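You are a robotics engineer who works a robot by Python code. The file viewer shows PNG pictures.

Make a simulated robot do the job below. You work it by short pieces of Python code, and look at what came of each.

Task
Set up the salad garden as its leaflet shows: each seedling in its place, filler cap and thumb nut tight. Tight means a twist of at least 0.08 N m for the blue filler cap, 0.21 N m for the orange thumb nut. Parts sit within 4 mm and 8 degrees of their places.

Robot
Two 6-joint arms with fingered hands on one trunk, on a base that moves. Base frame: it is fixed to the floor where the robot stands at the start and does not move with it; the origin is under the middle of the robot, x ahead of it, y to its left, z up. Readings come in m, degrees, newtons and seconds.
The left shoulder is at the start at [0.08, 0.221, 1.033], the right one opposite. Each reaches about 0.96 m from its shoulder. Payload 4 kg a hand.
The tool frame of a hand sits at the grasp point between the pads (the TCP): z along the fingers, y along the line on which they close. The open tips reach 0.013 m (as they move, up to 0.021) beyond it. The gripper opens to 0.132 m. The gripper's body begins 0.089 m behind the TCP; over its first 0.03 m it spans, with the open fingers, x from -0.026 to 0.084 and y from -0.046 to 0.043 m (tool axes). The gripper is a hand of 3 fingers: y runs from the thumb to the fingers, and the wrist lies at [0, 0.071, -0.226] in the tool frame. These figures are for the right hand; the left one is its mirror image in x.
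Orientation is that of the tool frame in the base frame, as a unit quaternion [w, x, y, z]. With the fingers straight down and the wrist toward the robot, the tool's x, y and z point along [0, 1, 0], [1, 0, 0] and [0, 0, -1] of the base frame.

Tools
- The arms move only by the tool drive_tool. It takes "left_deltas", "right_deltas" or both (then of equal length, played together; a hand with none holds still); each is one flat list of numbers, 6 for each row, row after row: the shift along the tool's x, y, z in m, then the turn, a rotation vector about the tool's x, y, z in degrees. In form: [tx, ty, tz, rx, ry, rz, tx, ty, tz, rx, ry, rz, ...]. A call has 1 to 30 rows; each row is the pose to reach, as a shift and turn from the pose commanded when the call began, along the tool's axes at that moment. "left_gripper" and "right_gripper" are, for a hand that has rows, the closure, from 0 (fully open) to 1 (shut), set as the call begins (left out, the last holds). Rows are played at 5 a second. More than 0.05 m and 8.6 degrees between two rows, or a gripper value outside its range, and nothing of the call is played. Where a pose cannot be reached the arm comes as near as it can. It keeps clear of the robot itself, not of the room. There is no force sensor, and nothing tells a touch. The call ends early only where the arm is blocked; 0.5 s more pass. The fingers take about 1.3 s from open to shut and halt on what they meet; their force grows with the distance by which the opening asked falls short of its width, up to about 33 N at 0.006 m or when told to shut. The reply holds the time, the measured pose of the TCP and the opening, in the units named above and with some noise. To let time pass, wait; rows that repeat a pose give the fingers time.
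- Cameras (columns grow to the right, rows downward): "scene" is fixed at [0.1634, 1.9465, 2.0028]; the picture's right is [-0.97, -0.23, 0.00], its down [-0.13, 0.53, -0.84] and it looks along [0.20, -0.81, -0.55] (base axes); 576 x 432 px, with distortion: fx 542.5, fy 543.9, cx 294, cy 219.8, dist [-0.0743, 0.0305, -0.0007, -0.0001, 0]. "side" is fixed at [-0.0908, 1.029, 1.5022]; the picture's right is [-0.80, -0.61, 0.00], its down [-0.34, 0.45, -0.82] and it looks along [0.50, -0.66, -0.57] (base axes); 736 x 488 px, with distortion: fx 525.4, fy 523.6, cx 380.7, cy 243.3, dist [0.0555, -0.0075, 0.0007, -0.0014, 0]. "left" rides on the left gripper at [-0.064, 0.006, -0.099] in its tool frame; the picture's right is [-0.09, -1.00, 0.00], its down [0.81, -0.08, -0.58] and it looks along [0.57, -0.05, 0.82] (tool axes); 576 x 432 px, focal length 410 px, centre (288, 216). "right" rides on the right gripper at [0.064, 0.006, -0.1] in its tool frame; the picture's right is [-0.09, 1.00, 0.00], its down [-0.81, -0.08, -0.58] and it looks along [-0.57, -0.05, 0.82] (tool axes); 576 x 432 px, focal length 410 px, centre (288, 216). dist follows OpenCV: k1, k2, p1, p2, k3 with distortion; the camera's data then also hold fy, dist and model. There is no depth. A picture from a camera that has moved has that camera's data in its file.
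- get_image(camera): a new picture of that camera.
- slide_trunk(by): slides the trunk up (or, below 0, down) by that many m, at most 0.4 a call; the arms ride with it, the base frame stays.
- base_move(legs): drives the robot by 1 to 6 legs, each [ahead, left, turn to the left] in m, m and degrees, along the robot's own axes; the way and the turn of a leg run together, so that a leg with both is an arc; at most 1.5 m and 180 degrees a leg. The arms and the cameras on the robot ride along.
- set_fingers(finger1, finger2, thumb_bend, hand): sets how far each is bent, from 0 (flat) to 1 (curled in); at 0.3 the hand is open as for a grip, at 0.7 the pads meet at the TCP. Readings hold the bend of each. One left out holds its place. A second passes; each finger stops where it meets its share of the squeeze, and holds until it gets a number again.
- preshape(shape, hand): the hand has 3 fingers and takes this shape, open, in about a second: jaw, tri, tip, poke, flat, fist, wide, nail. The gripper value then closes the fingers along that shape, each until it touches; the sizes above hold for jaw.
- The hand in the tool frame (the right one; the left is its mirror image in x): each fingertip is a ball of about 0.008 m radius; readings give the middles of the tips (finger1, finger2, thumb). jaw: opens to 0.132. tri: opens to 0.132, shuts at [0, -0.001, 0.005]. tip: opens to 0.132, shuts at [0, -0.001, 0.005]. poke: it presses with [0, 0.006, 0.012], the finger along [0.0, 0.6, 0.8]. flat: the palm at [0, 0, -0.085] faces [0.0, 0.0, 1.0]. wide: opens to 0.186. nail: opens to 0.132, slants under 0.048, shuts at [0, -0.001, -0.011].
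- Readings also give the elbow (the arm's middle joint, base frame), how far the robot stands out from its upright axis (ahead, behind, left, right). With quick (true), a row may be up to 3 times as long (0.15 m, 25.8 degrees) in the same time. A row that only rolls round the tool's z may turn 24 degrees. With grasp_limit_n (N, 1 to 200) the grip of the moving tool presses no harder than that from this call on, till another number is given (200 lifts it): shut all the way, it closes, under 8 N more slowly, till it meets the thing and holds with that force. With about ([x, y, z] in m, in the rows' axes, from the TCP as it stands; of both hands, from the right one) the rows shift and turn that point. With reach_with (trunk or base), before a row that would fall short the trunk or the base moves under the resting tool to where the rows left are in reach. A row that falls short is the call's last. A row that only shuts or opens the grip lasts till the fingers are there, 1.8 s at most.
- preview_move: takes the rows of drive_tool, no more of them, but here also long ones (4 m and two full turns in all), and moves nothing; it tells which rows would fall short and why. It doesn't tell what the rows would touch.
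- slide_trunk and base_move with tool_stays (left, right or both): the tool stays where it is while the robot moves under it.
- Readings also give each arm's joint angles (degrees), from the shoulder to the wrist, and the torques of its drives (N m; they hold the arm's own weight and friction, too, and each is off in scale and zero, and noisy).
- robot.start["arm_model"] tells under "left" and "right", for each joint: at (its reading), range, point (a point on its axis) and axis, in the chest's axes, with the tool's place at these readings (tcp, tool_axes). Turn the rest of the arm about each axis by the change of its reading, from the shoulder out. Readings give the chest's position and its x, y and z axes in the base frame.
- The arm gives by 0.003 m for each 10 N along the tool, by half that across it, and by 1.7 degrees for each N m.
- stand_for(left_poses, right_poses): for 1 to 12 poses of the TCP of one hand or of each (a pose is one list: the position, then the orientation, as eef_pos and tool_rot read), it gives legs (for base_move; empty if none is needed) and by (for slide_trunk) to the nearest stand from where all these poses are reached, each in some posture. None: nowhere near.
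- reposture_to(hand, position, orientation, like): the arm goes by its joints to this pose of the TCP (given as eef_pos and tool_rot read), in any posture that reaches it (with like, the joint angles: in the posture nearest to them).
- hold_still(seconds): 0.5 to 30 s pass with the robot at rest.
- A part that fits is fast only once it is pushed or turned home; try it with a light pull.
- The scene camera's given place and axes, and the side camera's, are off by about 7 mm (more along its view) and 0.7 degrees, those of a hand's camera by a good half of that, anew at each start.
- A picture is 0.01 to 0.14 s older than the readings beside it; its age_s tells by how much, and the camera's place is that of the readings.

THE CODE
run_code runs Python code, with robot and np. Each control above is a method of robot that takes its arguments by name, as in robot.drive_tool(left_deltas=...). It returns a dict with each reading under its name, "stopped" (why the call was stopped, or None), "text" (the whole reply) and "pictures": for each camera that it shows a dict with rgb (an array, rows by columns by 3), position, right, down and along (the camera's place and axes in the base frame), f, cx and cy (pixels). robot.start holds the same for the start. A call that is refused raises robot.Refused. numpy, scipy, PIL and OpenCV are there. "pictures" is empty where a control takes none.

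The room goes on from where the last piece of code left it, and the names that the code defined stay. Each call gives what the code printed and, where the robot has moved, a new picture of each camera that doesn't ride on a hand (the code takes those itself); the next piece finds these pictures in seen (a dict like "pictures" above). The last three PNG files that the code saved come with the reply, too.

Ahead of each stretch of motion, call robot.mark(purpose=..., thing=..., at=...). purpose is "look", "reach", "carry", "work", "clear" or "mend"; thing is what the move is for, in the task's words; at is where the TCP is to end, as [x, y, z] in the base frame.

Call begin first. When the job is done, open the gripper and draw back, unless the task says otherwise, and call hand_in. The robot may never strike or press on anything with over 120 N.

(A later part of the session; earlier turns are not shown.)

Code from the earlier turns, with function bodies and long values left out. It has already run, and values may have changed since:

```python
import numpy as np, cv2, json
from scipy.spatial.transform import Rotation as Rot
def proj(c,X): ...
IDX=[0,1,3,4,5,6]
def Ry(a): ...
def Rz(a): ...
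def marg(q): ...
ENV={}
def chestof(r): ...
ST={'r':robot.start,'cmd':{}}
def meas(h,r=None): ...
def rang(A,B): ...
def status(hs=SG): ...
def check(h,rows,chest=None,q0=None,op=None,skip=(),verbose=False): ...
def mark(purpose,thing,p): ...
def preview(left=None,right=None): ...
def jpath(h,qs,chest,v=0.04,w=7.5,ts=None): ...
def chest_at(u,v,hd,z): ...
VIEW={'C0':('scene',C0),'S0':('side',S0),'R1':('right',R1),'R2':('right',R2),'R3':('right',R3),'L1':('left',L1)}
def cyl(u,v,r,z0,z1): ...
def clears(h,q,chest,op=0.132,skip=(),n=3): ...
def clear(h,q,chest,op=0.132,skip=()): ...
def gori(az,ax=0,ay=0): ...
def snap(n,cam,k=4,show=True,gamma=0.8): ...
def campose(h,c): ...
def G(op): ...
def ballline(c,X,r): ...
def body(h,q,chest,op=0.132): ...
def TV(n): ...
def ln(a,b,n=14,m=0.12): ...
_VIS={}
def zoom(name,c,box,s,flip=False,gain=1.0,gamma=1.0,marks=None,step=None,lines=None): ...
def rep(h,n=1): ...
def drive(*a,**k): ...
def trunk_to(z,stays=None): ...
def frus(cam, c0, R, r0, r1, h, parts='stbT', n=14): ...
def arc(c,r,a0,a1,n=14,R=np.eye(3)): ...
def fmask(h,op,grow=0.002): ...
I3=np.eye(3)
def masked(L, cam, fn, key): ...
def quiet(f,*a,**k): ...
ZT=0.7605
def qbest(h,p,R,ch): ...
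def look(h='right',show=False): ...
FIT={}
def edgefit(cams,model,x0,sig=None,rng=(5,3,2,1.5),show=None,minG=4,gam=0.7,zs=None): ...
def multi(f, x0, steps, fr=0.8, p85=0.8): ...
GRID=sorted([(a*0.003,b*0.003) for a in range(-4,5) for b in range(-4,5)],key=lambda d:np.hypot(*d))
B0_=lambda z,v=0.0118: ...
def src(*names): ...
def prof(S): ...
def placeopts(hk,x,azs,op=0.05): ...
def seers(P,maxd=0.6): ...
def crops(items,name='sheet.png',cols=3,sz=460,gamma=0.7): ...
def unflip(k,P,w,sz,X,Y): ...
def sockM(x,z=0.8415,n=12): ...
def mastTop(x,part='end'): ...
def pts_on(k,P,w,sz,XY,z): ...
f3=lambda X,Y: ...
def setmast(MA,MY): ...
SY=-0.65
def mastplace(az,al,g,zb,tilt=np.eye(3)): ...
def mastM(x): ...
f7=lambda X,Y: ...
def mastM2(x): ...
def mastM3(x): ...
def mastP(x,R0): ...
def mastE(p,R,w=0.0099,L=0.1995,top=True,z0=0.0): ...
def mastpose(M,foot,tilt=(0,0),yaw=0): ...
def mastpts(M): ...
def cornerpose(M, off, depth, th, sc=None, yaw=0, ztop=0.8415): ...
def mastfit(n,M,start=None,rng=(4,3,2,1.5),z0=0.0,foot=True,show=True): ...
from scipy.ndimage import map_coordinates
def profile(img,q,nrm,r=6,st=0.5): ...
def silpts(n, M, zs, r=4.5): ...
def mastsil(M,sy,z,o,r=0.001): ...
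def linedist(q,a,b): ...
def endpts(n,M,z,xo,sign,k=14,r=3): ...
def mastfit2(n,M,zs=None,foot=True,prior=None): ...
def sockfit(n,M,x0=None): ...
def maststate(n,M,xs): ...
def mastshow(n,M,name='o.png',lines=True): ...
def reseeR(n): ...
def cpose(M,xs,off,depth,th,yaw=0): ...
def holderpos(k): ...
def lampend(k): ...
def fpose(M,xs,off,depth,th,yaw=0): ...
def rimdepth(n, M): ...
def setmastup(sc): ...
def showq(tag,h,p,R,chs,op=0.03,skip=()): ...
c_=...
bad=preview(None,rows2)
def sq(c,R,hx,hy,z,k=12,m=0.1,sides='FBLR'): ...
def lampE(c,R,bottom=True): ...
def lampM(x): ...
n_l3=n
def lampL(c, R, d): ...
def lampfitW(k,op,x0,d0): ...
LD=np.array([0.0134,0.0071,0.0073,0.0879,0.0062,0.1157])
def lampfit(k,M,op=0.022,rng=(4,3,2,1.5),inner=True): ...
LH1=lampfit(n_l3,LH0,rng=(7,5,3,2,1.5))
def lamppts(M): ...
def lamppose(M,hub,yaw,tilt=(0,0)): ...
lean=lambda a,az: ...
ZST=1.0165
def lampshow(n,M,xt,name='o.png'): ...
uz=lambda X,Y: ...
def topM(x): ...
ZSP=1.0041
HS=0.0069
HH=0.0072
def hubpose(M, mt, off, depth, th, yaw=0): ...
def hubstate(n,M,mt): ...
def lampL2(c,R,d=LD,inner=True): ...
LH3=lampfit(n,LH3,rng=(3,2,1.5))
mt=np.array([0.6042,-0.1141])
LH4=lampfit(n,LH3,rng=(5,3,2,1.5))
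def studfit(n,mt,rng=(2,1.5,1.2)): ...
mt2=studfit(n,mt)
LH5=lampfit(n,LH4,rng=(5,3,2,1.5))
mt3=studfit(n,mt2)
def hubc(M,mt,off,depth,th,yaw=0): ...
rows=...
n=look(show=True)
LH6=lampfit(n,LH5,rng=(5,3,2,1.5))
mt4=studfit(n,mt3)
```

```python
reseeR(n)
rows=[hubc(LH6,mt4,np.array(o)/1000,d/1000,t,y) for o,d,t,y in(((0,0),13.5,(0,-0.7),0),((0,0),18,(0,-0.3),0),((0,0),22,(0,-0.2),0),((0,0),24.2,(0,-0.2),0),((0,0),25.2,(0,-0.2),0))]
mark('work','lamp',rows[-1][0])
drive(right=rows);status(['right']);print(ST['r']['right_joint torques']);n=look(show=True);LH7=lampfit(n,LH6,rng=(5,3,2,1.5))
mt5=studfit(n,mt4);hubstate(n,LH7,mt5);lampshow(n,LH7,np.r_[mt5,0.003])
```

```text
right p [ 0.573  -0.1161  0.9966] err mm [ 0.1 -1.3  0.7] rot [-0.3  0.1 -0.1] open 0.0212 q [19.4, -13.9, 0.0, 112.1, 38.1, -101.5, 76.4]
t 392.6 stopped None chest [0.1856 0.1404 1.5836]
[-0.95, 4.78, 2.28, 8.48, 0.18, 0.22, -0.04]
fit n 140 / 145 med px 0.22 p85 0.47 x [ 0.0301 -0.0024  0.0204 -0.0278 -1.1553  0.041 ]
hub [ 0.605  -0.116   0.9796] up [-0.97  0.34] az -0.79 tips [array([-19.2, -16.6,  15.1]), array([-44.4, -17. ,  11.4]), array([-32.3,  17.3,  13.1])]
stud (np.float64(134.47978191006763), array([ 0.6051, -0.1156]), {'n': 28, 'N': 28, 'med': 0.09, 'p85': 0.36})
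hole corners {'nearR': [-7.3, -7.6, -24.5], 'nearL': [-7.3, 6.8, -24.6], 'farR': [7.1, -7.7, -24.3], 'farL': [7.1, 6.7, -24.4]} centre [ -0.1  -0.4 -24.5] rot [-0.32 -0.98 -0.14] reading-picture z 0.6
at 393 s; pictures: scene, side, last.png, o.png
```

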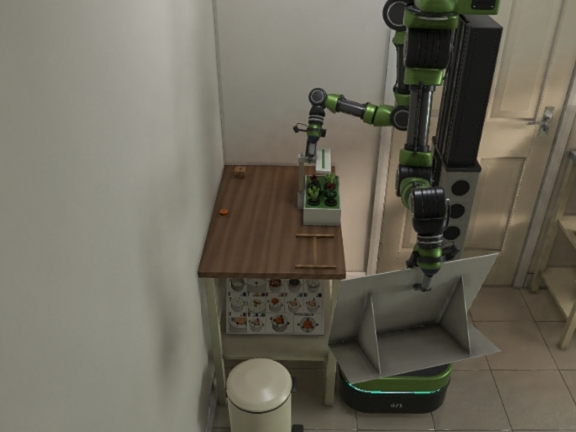

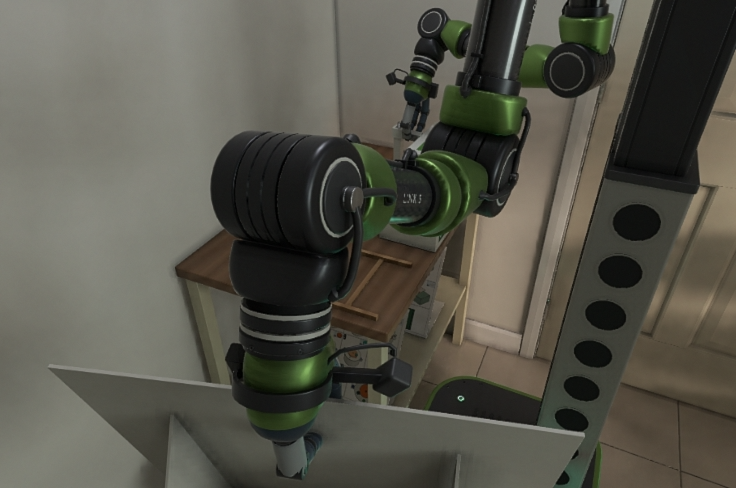

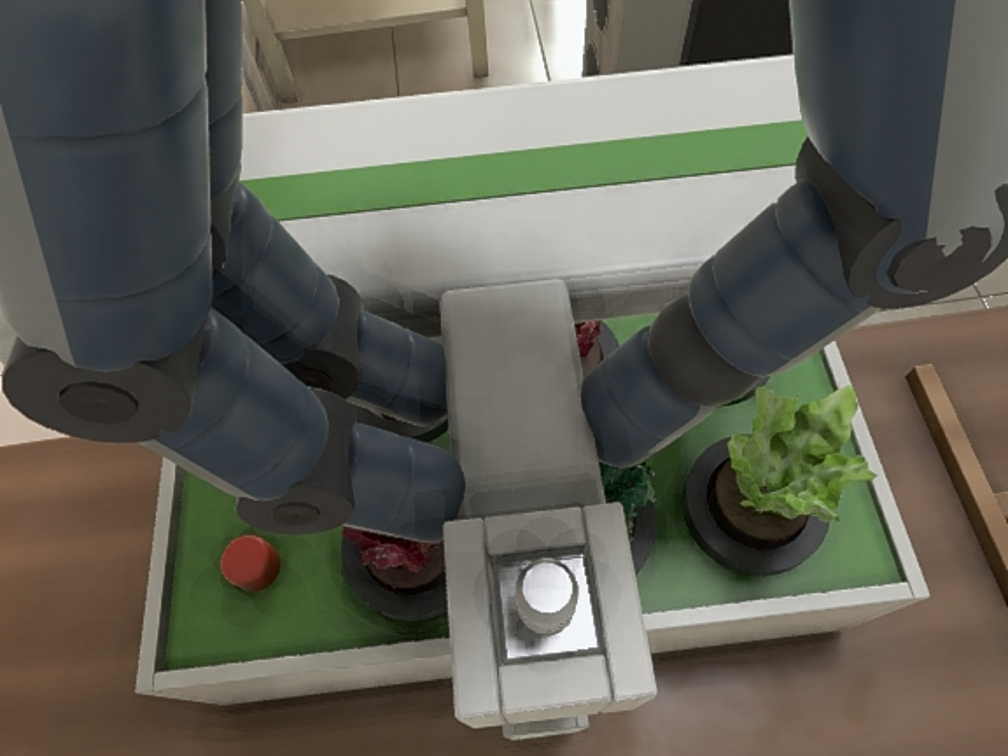

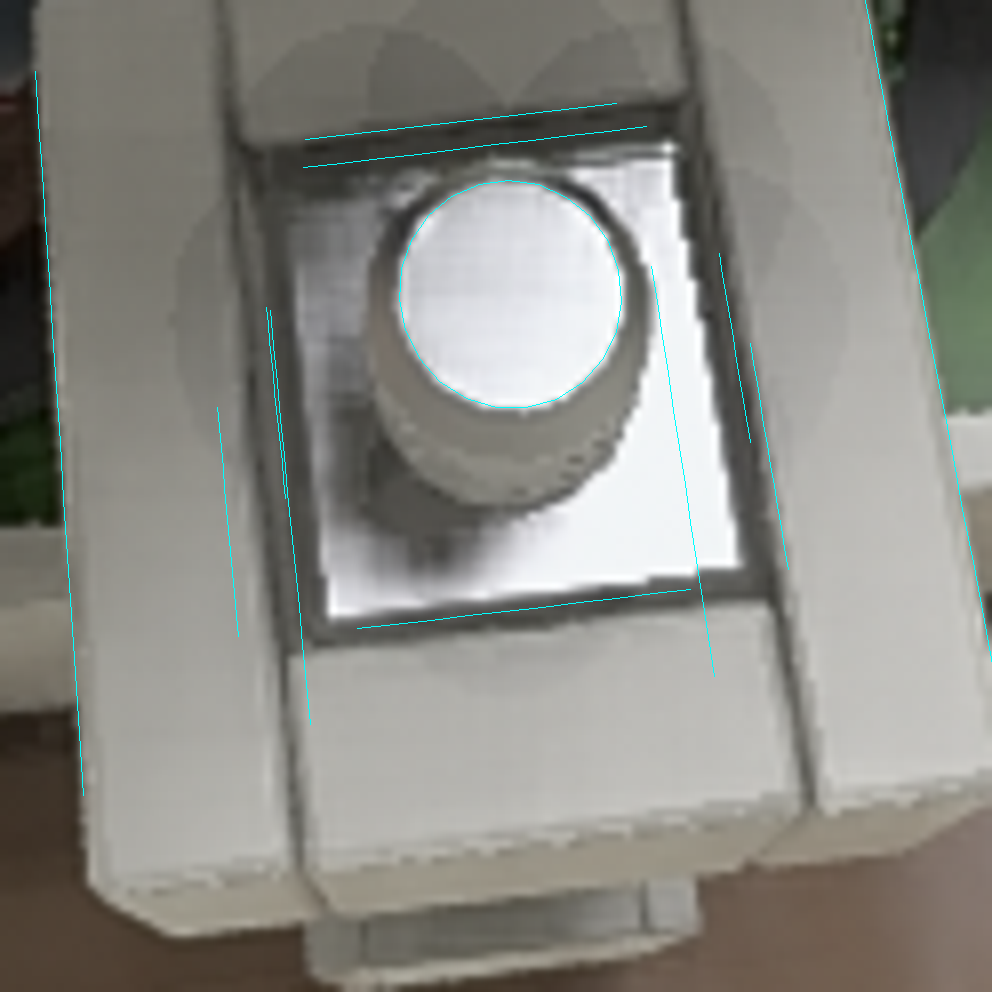

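```python
n_seat=n;MT=np.array([0.6042,-0.115])
def setlamp(mt):
    R=Rz(SY);c=np.r_[mt,0.9805]
    ENV['lhead']=(c+R@[-0.088,0,0.006],np.array([0.03,0.1,0.0095]),R);ENV['larm']=(c+R@[-0.035,0,0.009],np.array([0.024,0.012,0.009]),R);ENV['lhub']=(c+[0,0,0.0118],np.array([0.0134,0.0134,0.0118]),R)
setlamp(MT)
def stroke(chs,z=1.018,ax=-1.6,m=3):
    c_=chest_at(*chs);ok=[]
    for az in range(200,-201,-4):
        q=qbest('right',np.r_[MT,z],gori(az,ax),c_);ok.append((az,q))
    runs=[];cur=[]
    for az,q in ok:
        if q is not None and marg(q)>=m and q[3]>=16 and (not cur or abs(q[6]-cur[-1][1][6])<30):cur.append((az,q))
        else:
            if cur:runs.append(cur)
            cur=[(az,q)] if q is not None and marg(q)>=m and q[3]>=16 else []
    if cur:runs.append(cur)
    return [(r[0][0],r[-1][0],round(min(q[5] for a,q in r))) for r in runs if len(r)>8]
for u in(0.186,0.12,0.06,0.0,-0.04):
    for v in(-0.12,0.0,0.14):print(u,v,stroke((u,v,0.7,1.585)),stroke((u,v,0.7,1.585),1.045))
ch=chestof(ST['r'])
for z in(1.34,1.355):
  for az in(122,126,130):showq('nut %d'%az,'right',np.array([0.9283,-0.050,0.7745]),gori(az,-2),(ch[0][0]-0.0035,ch[0][1]-0.001,0.6,z),0.046,('table','nut'))
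```

```text
0.186 -0.12 [(200, 112, -111), (-44, -136, -112), (-156, -200, -83)] [(200, 120, -110), (-52, -136, -110), (-156, -200, -87)]
0.186 0.0 [(188, 100, -110), (-64, -152, -111)] [(188, 104, -112), (-72, -152, -110)]
0.186 0.14 [(164, 76, -111), (-88, -176, -111)] [(164, 84, -110), (-96, -176, -110)]
0.12 -0.12 [(200, 104, -110), (-44, -140, -111), (-160, -200, -79)] [(200, 108, -112), (-52, -140, -110), (-160, -200, -83)]
0.12 0.0 [(184, 92, -111), (-64, -156, -111)] [(184, 100, -110), (-68, -156, -112)]
0.12 0.14 [(164, 72, -112), (-84, -176, -111)] [(164, 80, -111), (-92, -176, -110)]
0.06 -0.12 [(196, 92, -111), (-40, -144, -111), (-164, -200, -75)] [(196, 100, -111), (-48, -144, -111), (-164, -200, -79)]
0.06 0.0 [(184, 84, -111), (-60, -156, -111)] [(180, 92, -111), (-68, -156, -110)]
0.06 0.14 [(164, 68, -111), (-76, -172, -112)] [(164, 76, -111), (-84, -172, -111)]
0.0 -0.12 [(192, 60, -112), (-16, -148, -112), (-168, -200, -70)] [(192, 84, -111), (-36, -144, -111), (-168, -200, -74)]
0.0 0.0 [(180, 72, -111), (-48, -160, -112)] [(180, 80, -112), (-60, -156, -110)]
0.0 0.14 [(164, 60, -111), (-68, -172, -111)] [(164, 68, -111), (-76, -172, -111)]
-0.04 -0.12 [(192, 88, -94), (-44, -148, -94), (-168, -200, -66)] [(192, 72, -104), (-28, -148, -104), (-168, -200, -70)]
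-0.04 0.0 [(180, -160, -112)] [(180, 68, -111), (-48, -160, -111)]
-0.04 0.14 [(164, 40, -112), (-48, -172, -112)] [(164, 56, -112), (-64, -172, -112)]
nut 122 (np.float64(0.18209589801966777), np.float64(0.13939466741394801), 0.6, 1.34) ([-7, 52, 21, -40, -62, -99], 19, [(0.004, 'back', 'palm'), (0.068, 'lhub', 'elbow')])
nut 126 (np.float64(0.18209589801966777), np.float64(0.13939466741394801), 0.6, 1.34) ([-7, 49, 27, -38, -61, -104], 25, [(0.003, 'back', 'palm'), (0.057, 'lhub', 'elbow')])
nut 130 (np.float64(0.18209589801966777), np.float64(0.13939466741394801), 0.6, 1.34) ([-7, 47, 30, -37, -60, -109], 28, [(0.002, 'back', 'palm'), (0.05, 'lhub', 'elbow')])
nut 122 (np.float64(0.18209589801966777), np.float64(0.13939466741394801), 0.6, 1.355) None
nut 126 (np.float64(0.18209589801966777), np.float64(0.13939466741394801), 0.6, 1.355) None
nut 130 (np.float64(0.18209589801966777), np.float64(0.13939466741394801), 0.6, 1.355) ([-7, 51, 20, -39, -55, -104], 18, [(0.002, 'back', 'palm'), (0.068, 'lhub', 'elbow')])
at 393 s; pictures: none, as the robot has not moved
```

```python
def strokeq(chs,z,ax=-2,ay=-2.5,azs=range(176,-161,-8)):
    c_=chest_at(*chs);Q=[qbest('right',np.r_[MT,z],gori(az,ax,ay),c_) for az in azs]
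    if any(q is None for q in Q):return None
    Q=np.array(Q);return round(Q[:,5].min(),1),round(Q[:,3].min()),round(Q[0,6]),round(Q[-1,6])
for v in(-0.06,0.0,0.03):
    for u in(-0.06,-0.05,-0.04,-0.03,-0.02):print(u,v,strokeq((u,v,0.7,1.585),1.014),strokeq((u,v,0.7,1.585),1.024))
NUT=np.array([0.9283,-0.050]);Rn=gori(128,-2,-2.5)
def nutpose(c,R,h=0.0093):
    T=np.array([[0.012,0.021,0.0053],[-0.012,0.021,0.0053],[0,-0.024,0.0037]]);z=(T@R.T)[:,2];p=np.r_[c,0]-R@[0,0.001,0.0047];p[2]=ZT+h-z.min();return p,z-z.min()+h
pn,zz=nutpose(NUT,Rn);print(pn,zz)
ZTR=1.345;showq('nut','right',pn,Rn,(ch[0][0]-0.0035,ch[0][1]-0.001,0.6,ZTR),0.046,('table','nut'))
dzt=ST['r']['chest position'][2]-ZTR
ph=pn+[-0.012,-0.003,0.022+dzt];reseeR(n);p0,R0=ST['cmd']['right']
q0=qbest('right',p0,R0,ch);qa=qbest('right',p0+[-0.002,0,0.022],R0,ch);qb=qbest('right',p0+[0.0,-0.004,0.05],R0@Ry(5),ch);qH=qbest('right',ph,Rn,ch);print(q0.round(),qb.round(),qH.round())
rows,qs=jpath('right',[q0,qa,qb,qH],ch,v=0.042,w=8.2,ts=[0,0.025,0.06,1])
for (p,R),q in zip(rows,qs):print(p.round(3),q[IDX].round(),clears('right',q,ch,0.046,n=1))
```

```text
-0.06 -0.06 None None
-0.05 -0.06 None None
-0.04 -0.06 None None
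-0.03 -0.06 None (np.float64(-113.1), 20, -154, 175)
-0.02 -0.06 (np.float64(-114.0), 26, -154, 175) (np.float64(-116.9), 31, -154, 175)
-0.06 0.0 None None
-0.05 0.0 None None
-0.04 0.0 (np.float64(-111.8), 18, -162, 167) (np.float64(-114.9), 26, -162, 167)
-0.03 0.0 (np.float64(-115.7), 31, -162, 167) (np.float64(-118.5), 35, -162, 167)
-0.02 0.0 (np.float64(-118.8), 38, -162, 167) (np.float64(-121.2), 41, -162, 168)
-0.06 0.03 None None
-0.05 0.03 None (np.float64(-112.7), 18, -166, 163)
-0.04 0.03 (np.float64(-113.8), 26, -166, 163) (np.float64(-116.7), 31, -166, 163)
-0.03 0.03 (np.float64(-117.3), 34, -166, 163) (np.float64(-119.8), 38, -166, 164)
-0.02 0.03 (np.float64(-120.1), 41, -166, 163) (np.float64(-122.3), 44, -166, 164)
[ 0.9289 -0.051   0.7749] [0.0093 0.0103 0.0099]
nut (np.float64(0.18209589801966777), np.float64(0.13939466741394801), 0.6, 1.345) ([-6, 45, 33, -36, -60, -107], 31, [(0.005, 'back', 'finger'), (0.042, 'lhub', 'elbow')])
[  20.  -14.    0.  112.   38. -102.   76.] [  22.  -16.    0.  122.   40. -105.   77.] [  -6.   40.    0.   47.  -34.  -67. -113.]
[ 0.57  -0.117  1.016] [  20.  -14.  116.   39. -104.   79.] [(0.011, 'lhead', 'finger')]
[ 0.575 -0.121  1.047] [  22.  -16.  122.   40. -105.   75.] [(0.032, 'stud', 'finger')]
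[ 0.59  -0.123  1.05 ] [  22.  -16.  121.   40. -105.   67.] [(0.026, 'stud', 'finger')]
[ 0.607 -0.126  1.054] [  21.  -15.  121.   39. -104.   59.] [(0.022, 'stud', 'finger')]
[ 0.625 -0.129  1.058] [  21.  -14.  120.   37. -103.   50.] [(0.024, 'stud', 'finger')]
[ 0.643 -0.132  1.061] [  21.  -13.  119.   35. -102.   43.] [(0.032, 'stud', 'finger')]
[ 0.662 -0.134  1.064] [  20.  -12.  118.   33. -100.   35.] [(0.04, 'stud', 'finger')]
[ 0.681 -0.135  1.066] [ 20. -11. 116.  31. -99.  27.] [(0.047, 'stud', 'finger')]
[ 0.7   -0.136  1.067] [ 19.  -9. 114.  29. -98.  19.] [(0.05, 'stud', 'finger')]
[ 0.718 -0.135  1.068] [ 18.  -7. 112.  26. -96.  12.] [(0.054, 'stud', 'finger')]
[ 0.735 -0.133  1.068] [ 17.  -5. 109.  23. -95.   4.] [(0.062, 'stud', 'finger')]
[ 0.752 -0.13   1.067] [ 16.  -3. 107.  21. -93.  -3.] [(0.073, 'stud', 'finger')]
[ 0.768 -0.125  1.065] [ 15.  -1. 104.  18. -92. -10.] [(0.084, 'lhub', 'finger')]
[ 0.783 -0.12   1.063] [ 14.   1. 101.  15. -90. -17.] [(0.09, 'stud', 'palm')]
[ 0.797 -0.115  1.059] [ 13.   3.  99.  12. -89. -24.] [(0.097, 'stud', 'palm')]
[ 0.81  -0.108  1.055] [ 12.   5.  96.   9. -87. -30.] [(0.105, 'stud', 'palm')]
[ 0.823 -0.102  1.051] [ 11.   7.  92.   6. -86. -37.] [(0.115, 'stud', 'palm')]
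[ 0.834 -0.096  1.046] [ 10.  10.  89.   3. -84. -43.] [(0.111, 'back', 'finger')]
[ 0.844 -0.089  1.041] [  8.  12.  86.   0. -83. -49.] [(0.102, 'back', 'finger')]
[ 0.853 -0.083  1.036] [  7.  14.  83.  -3. -81. -55.] [(0.093, 'back', 'finger')]
[ 0.861 -0.078  1.032] [  6.  17.  80.  -6. -80. -61.] [(0.087, 'back', 'finger')]
[ 0.869 -0.073  1.028] [  5.  19.  76.  -9. -78. -67.] [(0.081, 'back', 'finger')]
[ 0.876 -0.068  1.024] [  4.  21.  73. -11. -77. -73.] [(0.076, 'back', 'finger')]
[ 0.882 -0.064  1.021] [  2.  24.  70. -14. -76. -78.] [(0.073, 'back', 'finger')]
[ 0.888 -0.061  1.02 ] [  1.  26.  66. -17. -74. -84.] [(0.07, 'back', 'finger')]
[ 0.893 -0.059  1.019] [ -0.  29.  63. -20. -73. -89.] [(0.068, 'back', 'finger')]
[ 0.898 -0.057  1.02 ] [ -1.  31.  59. -23. -71. -95.] [(0.058, 'back', 'finger')]
[ 0.904 -0.056  1.022] [  -3.   34.   56.  -26.  -70. -100.] [(0.048, 'back', 'finger')]
[ 0.909 -0.055  1.026] [  -4.   36.   52.  -29.  -69. -105.] [(0.036, 'back', 'finger')]
[ 0.914 -0.054  1.032] [  -5.   38.   49.  -32.  -67. -110.] [(0.023, 'back', 'finger')]
[ 0.917 -0.054  1.035] [  -6.   40.   47.  -34.  -67. -113.] [(0.017, 'back', 'finger')]
at 393 s; pictures: none, as the robot has not moved
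```

```python
mark('clear','lamp',p0+[0,0,0.05])
drive(right=rep('right',1),rg=G(0.046));status(['right']);n=look(show=True);LH8=lampfit(n,LH7,op=0.046,rng=(6,4,3,2,1.5))
mt6=studfit(n,mt5);hubstate(n,LH8,mt6)
```

```text
right p [ 0.5732 -0.1162  0.9947] err mm [ 0.7  0.5 -1.3] rot [ 0.   0.4 -0. ] open 0.0456 q [19.2, -13.7, 0.0, 111.8, 38.1, -101.4, 76.5]
t 393.8 stopped None chest [0.1856 0.1404 1.5836]
fit n 153 / 155 med px 0.19 p85 0.46 x [ 0.0264 -0.0026  0.0189  0.6473 -1.4467 -0.3388]
hub [ 0.6015 -0.1144  0.9796] up [-2.16 -0.28] az -1.07 tips [array([-15.5, -31.8,  14.9]), array([-39.2, -33. ,  13.5]), array([-28.1,  30. ,  11.1])]
stud (np.float64(29.95102422053862), array([ 0.6043, -0.1152]), {'n': 22, 'N': 28, 'med': 0.17, 'p85': 0.7})
hole corners {'nearR': [-10.0, -6.5, -24.8], 'nearL': [-9.9, 7.9, -24.7], 'farR': [4.4, -6.6, -24.2], 'farL': [4.5, 7.8, -24.1]} centre [ -2.8   0.7 -24.5] rot [ 0.31 -2.16 -0.41] reading-picture z -0.5
at 394 s; pictures: scene, side, last.png
```

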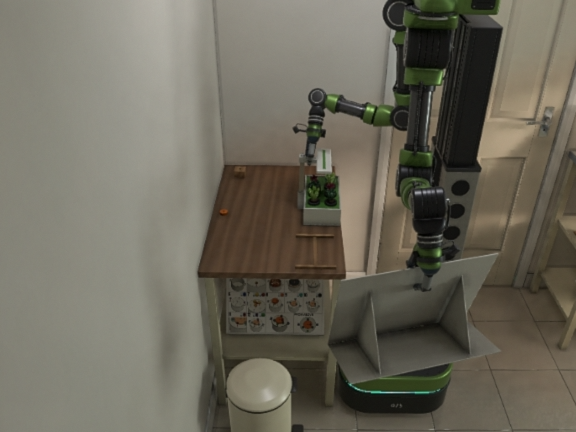

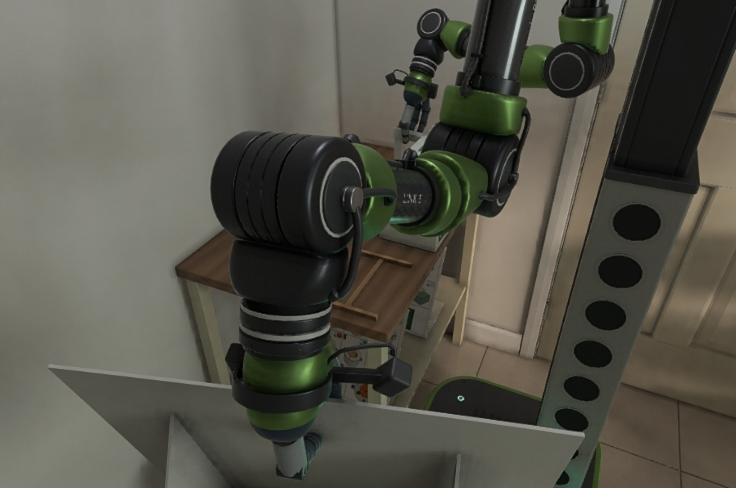

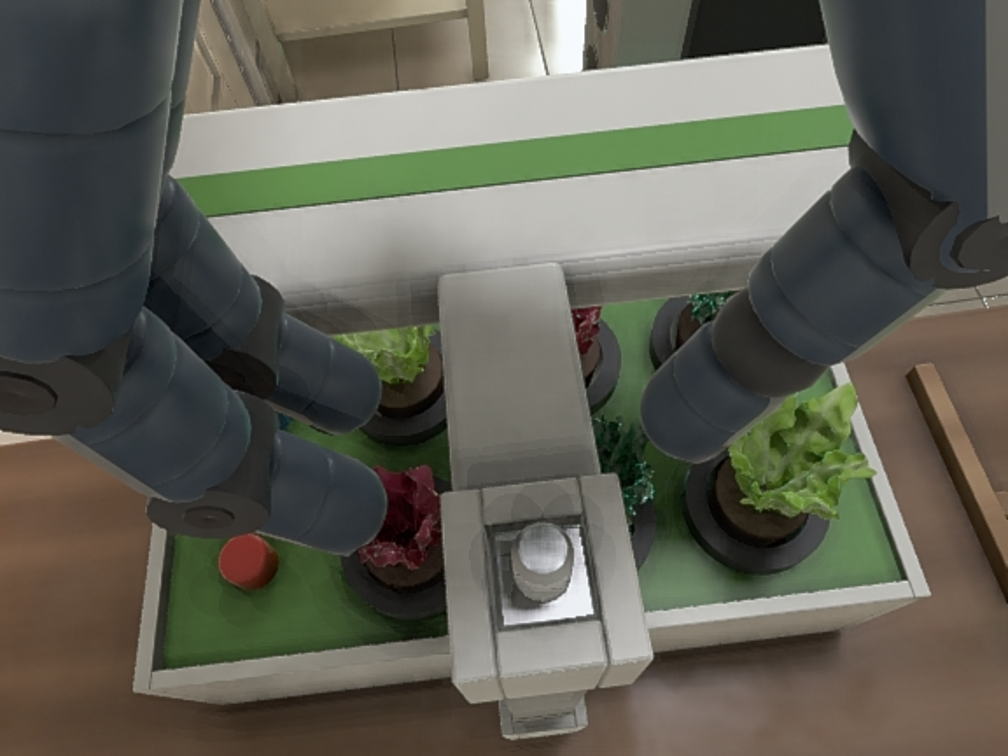

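```python
MT=np.array([0.601,-0.1147]);setlamp(MT);ENV['stud']=cyl(MT[0],MT[1],0.0045,1.0,1.018)
reseeR(n);p0,R0=ST['cmd']['right'];ph=pn+[-0.014,-0.004,0.024+dzt]
q0=qbest('right',p0,R0,ch);qa=qbest('right',p0+[-0.001,0,0.022],R0,ch);qb=qbest('right',p0+[0.006,-0.004,0.05],Rz(6)@R0,ch);qH=qbest('right',ph,Rn,ch)
rows,qs=jpath('right',[q0,qa,qb,qH],ch,v=0.042,w=8.4,ts=[0,0.025,0.07,1]);rows[-1]=(ph,Rn)
print(len(rows),max(rang(a[1],b[1]) for a,b in zip([(p0,R0)]+rows[:-1],rows)));check('right',rows,op=0.046);bad=preview(None,rows);print(bad);assert not bad and len(rows)<=30
mark('reach','thumb nut',pn)
drive(right=rows);status(['right']);n=look(show=True)
c_=chestof(ST['r']);c_=(c_[0]-[0,0,dzt],c_[1]);print(clears('right',np.array(ST['r']['right_joint angles']),c_,0.046,(),4),clears('left',np.array(ST['r']['left_joint angles']),c_,0.0,(),1))
```

```text
31 8.327181963272524
right rows 31 clear (-0.008, 'back', 'finger', 19) joint margin 2.7 max step 8.2 end q [  -6.   39.    0.   49.  -33.  -67. -113.]
[]
Traceback (most recent call last):
  File "code272", line 5, in <module>
    print(len(rows),max(rang(a[1],b[1]) for a,b in zip([(p0,R0)]+rows[:-1],rows)));check('right',rows,op=0.046);bad=preview(None,rows);print(bad);assert not bad and len(rows)<=30
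                                                                                                                                                         ^^^^^^^^^^^^^^^^^^^^^^^^^
AssertionError
at 394 s; pictures: scene, side
```

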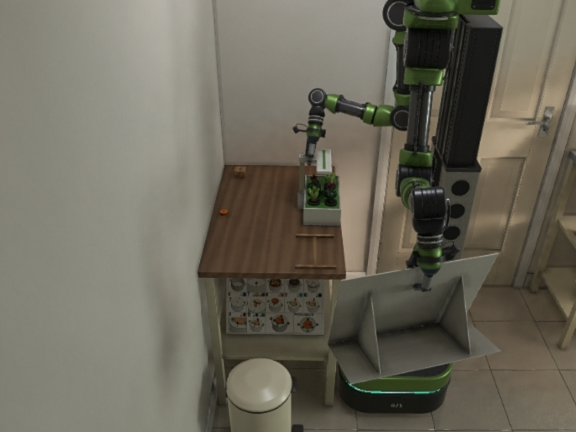

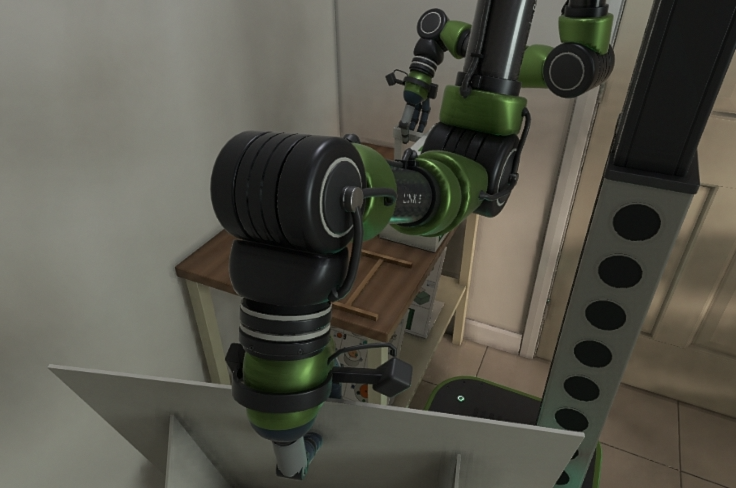

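```python
def minclear(h,rows,op,skip=(),ch=None):
    ch=ch or chestof(ST['r']);o=[]
    for i,(p,R) in enumerate(rows):
        q=qbest(h,p,R,ch);o.append(clear(h,q,ch,op,skip)+(i,round(marg(q))))
    return min(o),min(x[-1] for x in o)
qb=qbest('right',p0+[0.004,-0.003,0.05],Rz(8)@R0,ch);qm=0.5*(qb+qH)+np.array([3,-5,0,10,0,0,0])
rows,qs=jpath('right',[q0,qa,qb,qm,qH],ch,v=0.042,w=8.5,ts=[0,0.025,0.08,0.54,1]);rows[-1]=(ph,Rn)
for (p,R),q in list(zip(rows,qs))[::2]:print(p.round(3),q[IDX].round(),clears('right',q,ch,0.046,n=1))
mc=minclear('right',rows,0.046);print(len(rows),max(rang(a[1],b[1]) for a,b in zip([(p0,R0)]+rows[:-1],rows)),mc);bad=preview(None,rows);print(bad);assert not bad and len(rows)<=30 and mc[0][0]>0.008
mark('reach','thumb nut',pn)
drive(right=rows);status(['right']);n=look(show=True)
c_=chestof(ST['r']);c_=(c_[0]-[0,0,dzt],c_[1]);print(clears('right',np.array(ST['r']['right_joint angles']),c_,0.046,(),4),clears('left',np.array(ST['r']['left_joint angles']),c_,0.0,(),1))
```

```text
[ 0.573 -0.116  1.016] [  19.  -14.  115.   39. -104.   79.] [(0.013, 'larm', 'finger')]
[ 0.61  -0.127  1.057] [  19.   -8.  117.   39. -113.   69.] [(0.026, 'stud', 'finger')]
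[ 0.668 -0.143  1.066] [  18.   -4.  114.   33. -109.   54.] [(0.056, 'stud', 'finger')]
[ 0.715 -0.152  1.068] [  16.   -1.  110.   27. -105.   37.] [(0.077, 'stud', 'finger')]
[ 0.754 -0.154  1.067] [  15.    1.  105.   20. -101.   21.] [(0.092, 'stud', 'finger')]
[ 0.787 -0.15   1.066] [ 13.   4. 101.  13. -97.   6.] [(0.109, 'lhub', 'finger')]
[ 0.815 -0.141  1.063] [ 11.   7.  97.   7. -93.  -8.] [(0.123, 'stud', 'palm')]
[ 0.841 -0.128  1.062] [  9.  10.  92.   2. -90. -22.] [(0.104, 'back', 'finger')]
[ 0.862 -0.112  1.059] [  8.  14.  87.  -3. -86. -36.] [(0.082, 'back', 'finger')]
[ 0.879 -0.096  1.053] [  6.  18.  81.  -9. -83. -49.] [(0.067, 'back', 'finger')]
[ 0.891 -0.082  1.045] [  3.  22.  76. -14. -80. -62.] [(0.058, 'back', 'finger')]
[ 0.899 -0.071  1.038] [  1.  26.  69. -18. -77. -75.] [(0.055, 'back', 'finger')]
[ 0.905 -0.062  1.033] [ -1.  30.  63. -23. -74. -87.] [(0.055, 'back', 'finger')]
[ 0.909 -0.057  1.032] [ -3.  34.  57. -28. -71. -99.] [(0.043, 'back', 'finger')]
[ 0.914 -0.055  1.036] [  -5.   38.   50.  -32.  -68. -110.] [(0.024, 'back', 'finger')]
30 8.27580583666971 ((0.013, 'larm', 'finger', 0, 11), 2)
[]
right p [ 0.9129 -0.0551  1.04  ] err mm [-2.  -0.   2.5] rot [ 0.4 -0.2 -0.1] open 0.0466 q [-5.9, 37.9, 0.0, 51.0, -32.8, -68.1, -113.7]
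t 400.3 stopped None chest [0.1866 0.1391 1.5853]
[(0.018, 'lhead', 'upper'), (0.019, 'nut', 'finger'), (0.022, 'back', 'finger'), (0.023, 'lhub', 'elbow')] [(0.244, 'table', 'elbow')]
at 400 s; pictures: scene, side, last.png
```

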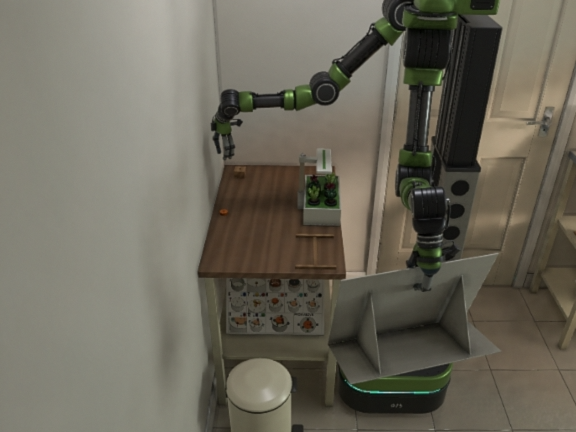

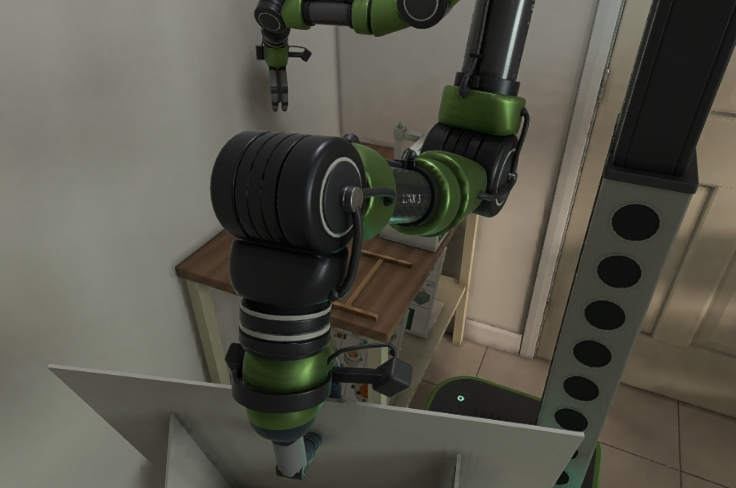

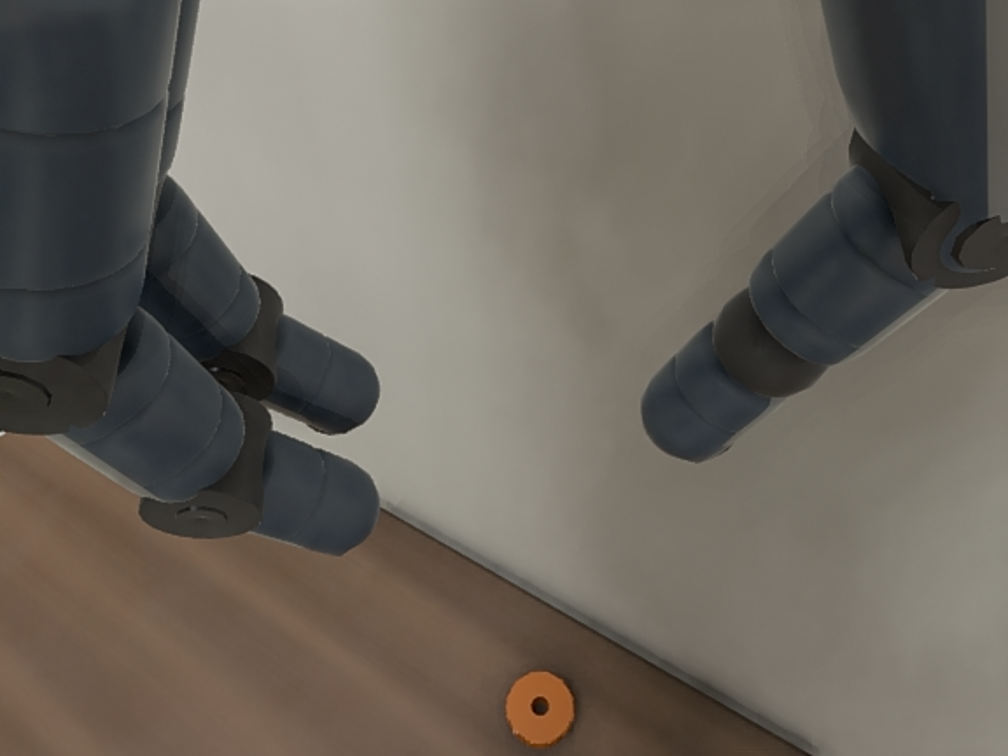

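```python
trunk_to(1.372);status(['right']);n=look(show=True)
tv=TV(n);fm=fmask('right',0.046,0.002)
def nutW(n,c0,op):
    tv=TV(n);fm=fmask('right',op,0.002)
    def f(x0):
        _VIS.clear();return edgefit([tv],lambda x,i:masked(frus(tv,np.r_[x[:2],ZT+x[2]],I3,0.016,0.016,0.012,'tTb',n=16)+[arc(np.r_[x[:2],ZT+x[2]+0.012],0.0041,0,360,20)],tv,fm,'nw'),x0,rng=(6,4,3,2,1.5),minG=1.5,sig=[0.01,0.01,0.002])
    return multi(f,np.r_[c0,0],GRID[:25],fr=0.8,p85=1.0)
xn=nutW(n,NUT,0.046)
S_=snap('S60','side',show=False);C_=snap('C60','scene',show=False)
B=body('right',np.array(ST['r']['right_joint angles']),chestof(ST['r']),0.046)
for k,nm in(('S60','a.png'),('C60','b.png')):
    tvs=TV(k);u,v=np.ravel(proj(tvs,np.array([0.56,-0.1,1.05])));w=70 if k=='S60' else 42
    zoom(nm,VIEW[k][1],(u-w,v-w,u+w,v+w),420/w,gamma=0.7,lines=[ballline(tvs,b[:3],b[3]) for b in B[4:10]])
print(clears('right',np.array(ST['r']['right_joint angles']),chestof(ST['r']),0.046,(),4))
```

```text
trunk 1.3722 None
right p [ 0.9139 -0.0567  0.8268] err mm [ 0.5 -0.4 -0.2] rot [-0.  -0.   0.1] open 0.0466 q [-5.9, 38.0, 0.0, 50.9, -32.8, -68.2, -113.7]
t 403.4 stopped None chest [0.1865 0.1403 1.3722]
fit {'n': 111, 'N': 116, 'med': 0.24, 'p85': 0.5} [ 0.9286 -0.0513  0.0006]
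[(0.023, 'back', 'finger'), (0.039, 'lhub', 'elbow'), (0.041, 'stud', 'elbow'), (0.042, 'nut', 'finger')]
at 403 s; pictures: scene, side, last.png, a.png, b.png
```

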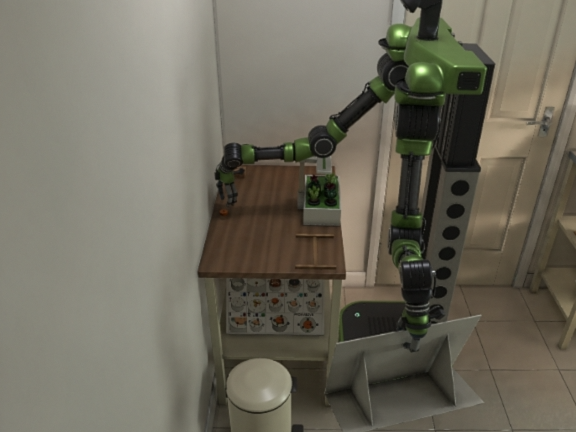

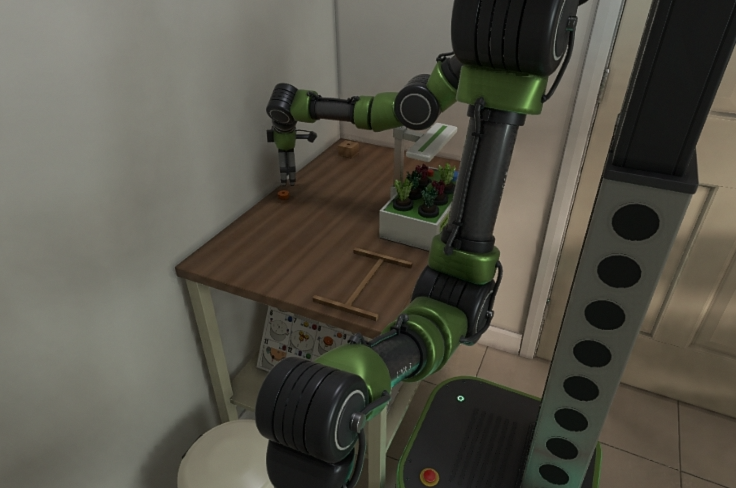

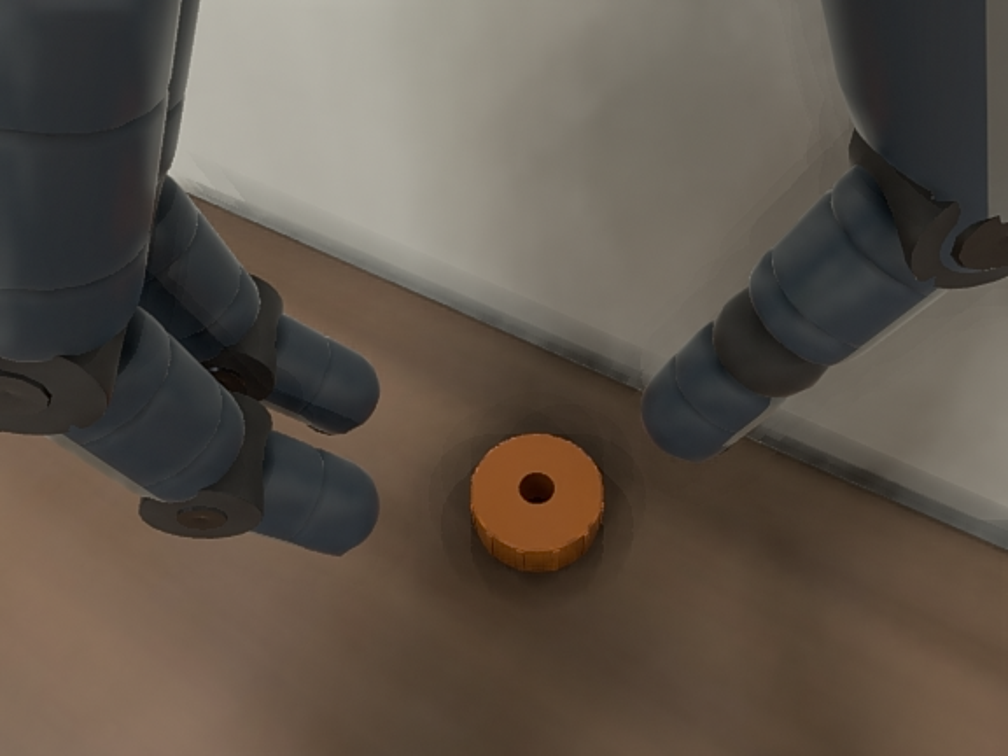

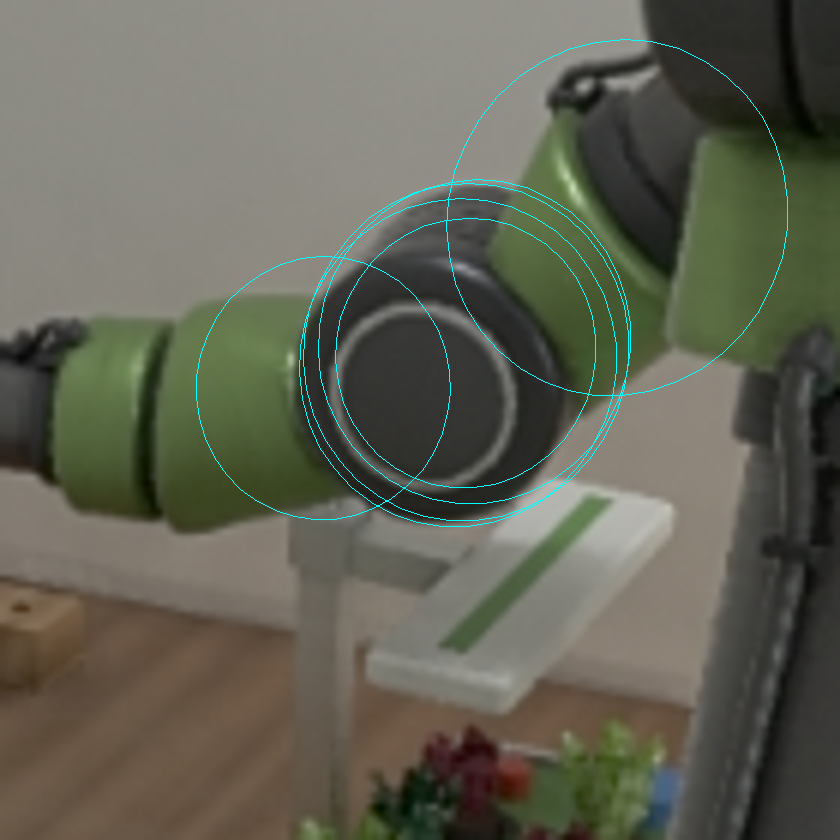

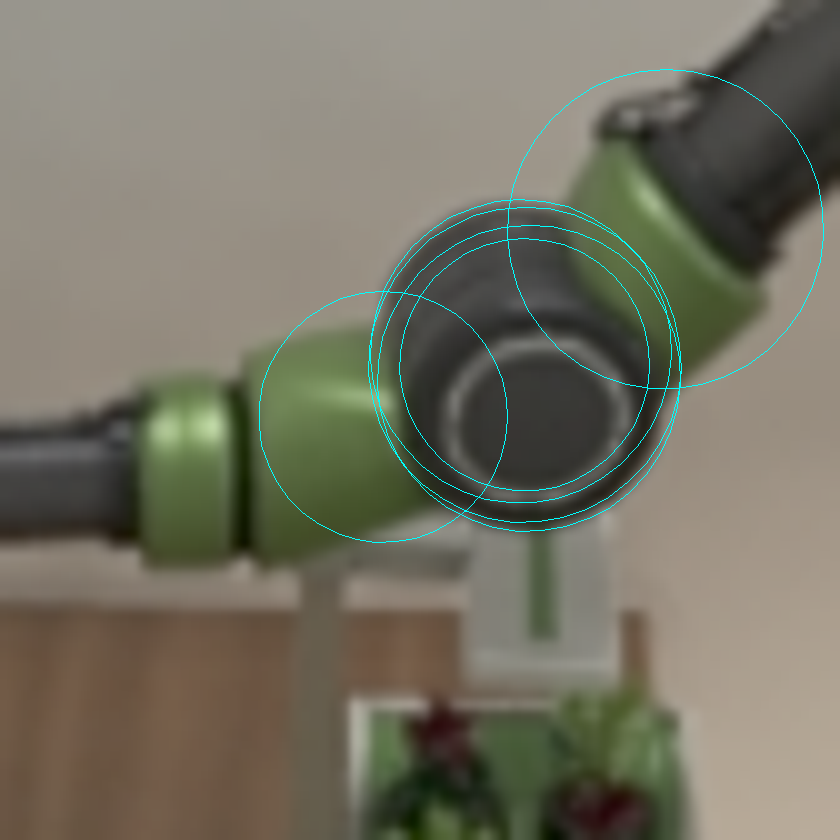

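```python
NUT=xn[:2];pn,zz=nutpose(NUT,Rn);pn[2]+=xn[2]*0.5;reseeR(n);p0,R0=ST['cmd']['right'];ph=pn+[0,0,0.022]
rows=[(p0+(ph-p0)*s,Rn) for s in(0.12,0.4,0.7,0.92,1)];mc=minclear('right',rows,0.046);print(mc,qbest('right',ph,Rn,chestof(ST['r'])).round());bad=preview(None,rows);assert not bad and mc[0][0]>0.003
drive(right=rows);status(['right']);n=look(show=True);xn=nutW(n,NUT,0.046);p,R=campose('right',VIEW[n][1]);pn2,_=nutpose(xn[:2],R);pn2[2]+=xn[2];print('to go mm',(pn2-p)*1000)
print(clears('right',np.array(ST['r']['right_joint angles']),chestof(ST['r']),0.046,(),4))
```

```text
((0.005, 'back', 'finger', 4, 30), 30) [  -6.   46.    0.   32.  -36.  -59. -106.]
right p [ 0.9282 -0.0515  0.7948] err mm [-0.9  0.8 -2.4] rot [0.1 0.1 0. ] open 0.0466 q [-6.1, 45.0, 0.0, 32.8, -36.0, -59.4, -106.6]
t 405.4 stopped None chest [0.1863 0.1401 1.3725]
fit {'n': 111, 'N': 116, 'med': 0.21, 'p85': 0.62} [ 0.929  -0.0506 -0.0003]
to go mm [  1.2478  -0.358  -21.1738]
[(0.008, 'back', 'finger'), (0.015, 'nut', 'finger'), (0.042, 'table', 'finger'), (0.057, 'lhub', 'elbow')]
at 405 s; pictures: scene, side, last.png
```

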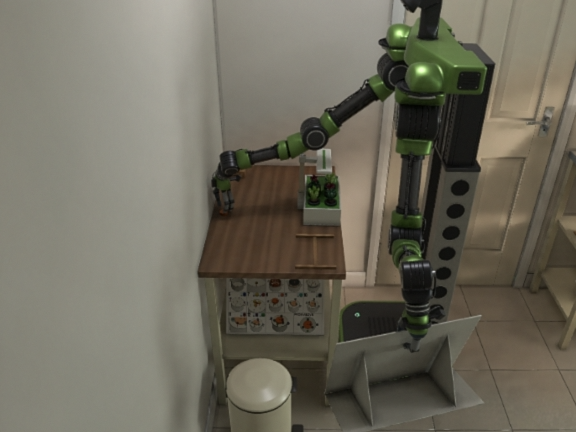

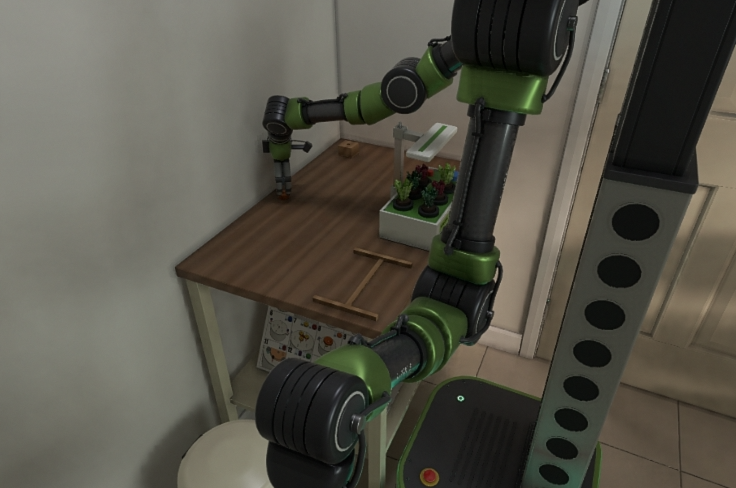

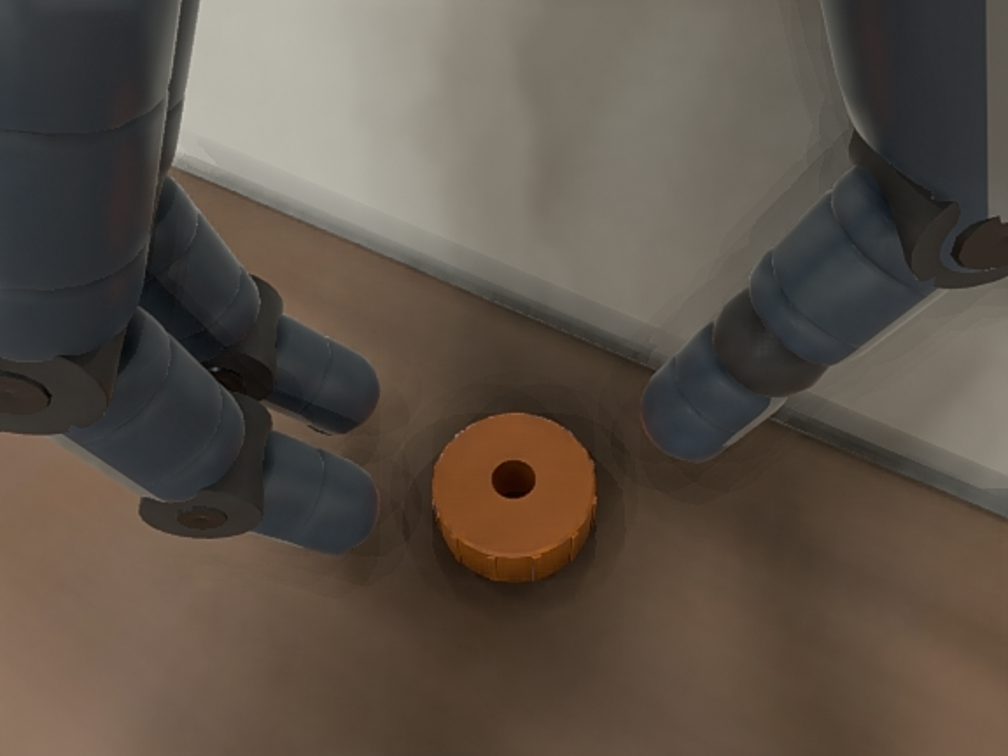

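```python
trunk_to(ST['r']['chest position'][2]-0.0208);n=look(show=True);xn=nutW(n,NUT,0.046);p,R=campose('right',VIEW[n][1]);pn2,_=nutpose(xn[:2],R);pn2[2]+=xn[2];print('to go mm',(pn2-p)*1000,p,meas('right')[0])
print('tips',[((p+R@t-np.r_[xn[:2],ZT+xn[2]])*1000).round(1) for t in ST['r']['right_fingertips']])
```

```text
trunk 1.351 None
fit {'n': 111, 'N': 116, 'med': 0.22, 'p85': 0.6} [ 0.9295 -0.0511 -0.0014]
to go mm [ 1.143  -0.4576 -1.0285] [ 0.9289 -0.0517  0.7745] [ 0.9283 -0.0517  0.7758]
tips [array([-29.3,  16.4,  10.6]), array([-10.6,  31.2,  13.1]), array([ 19.5, -25.2,  10.7])]
at 406 s; pictures: scene, side, last.png
```

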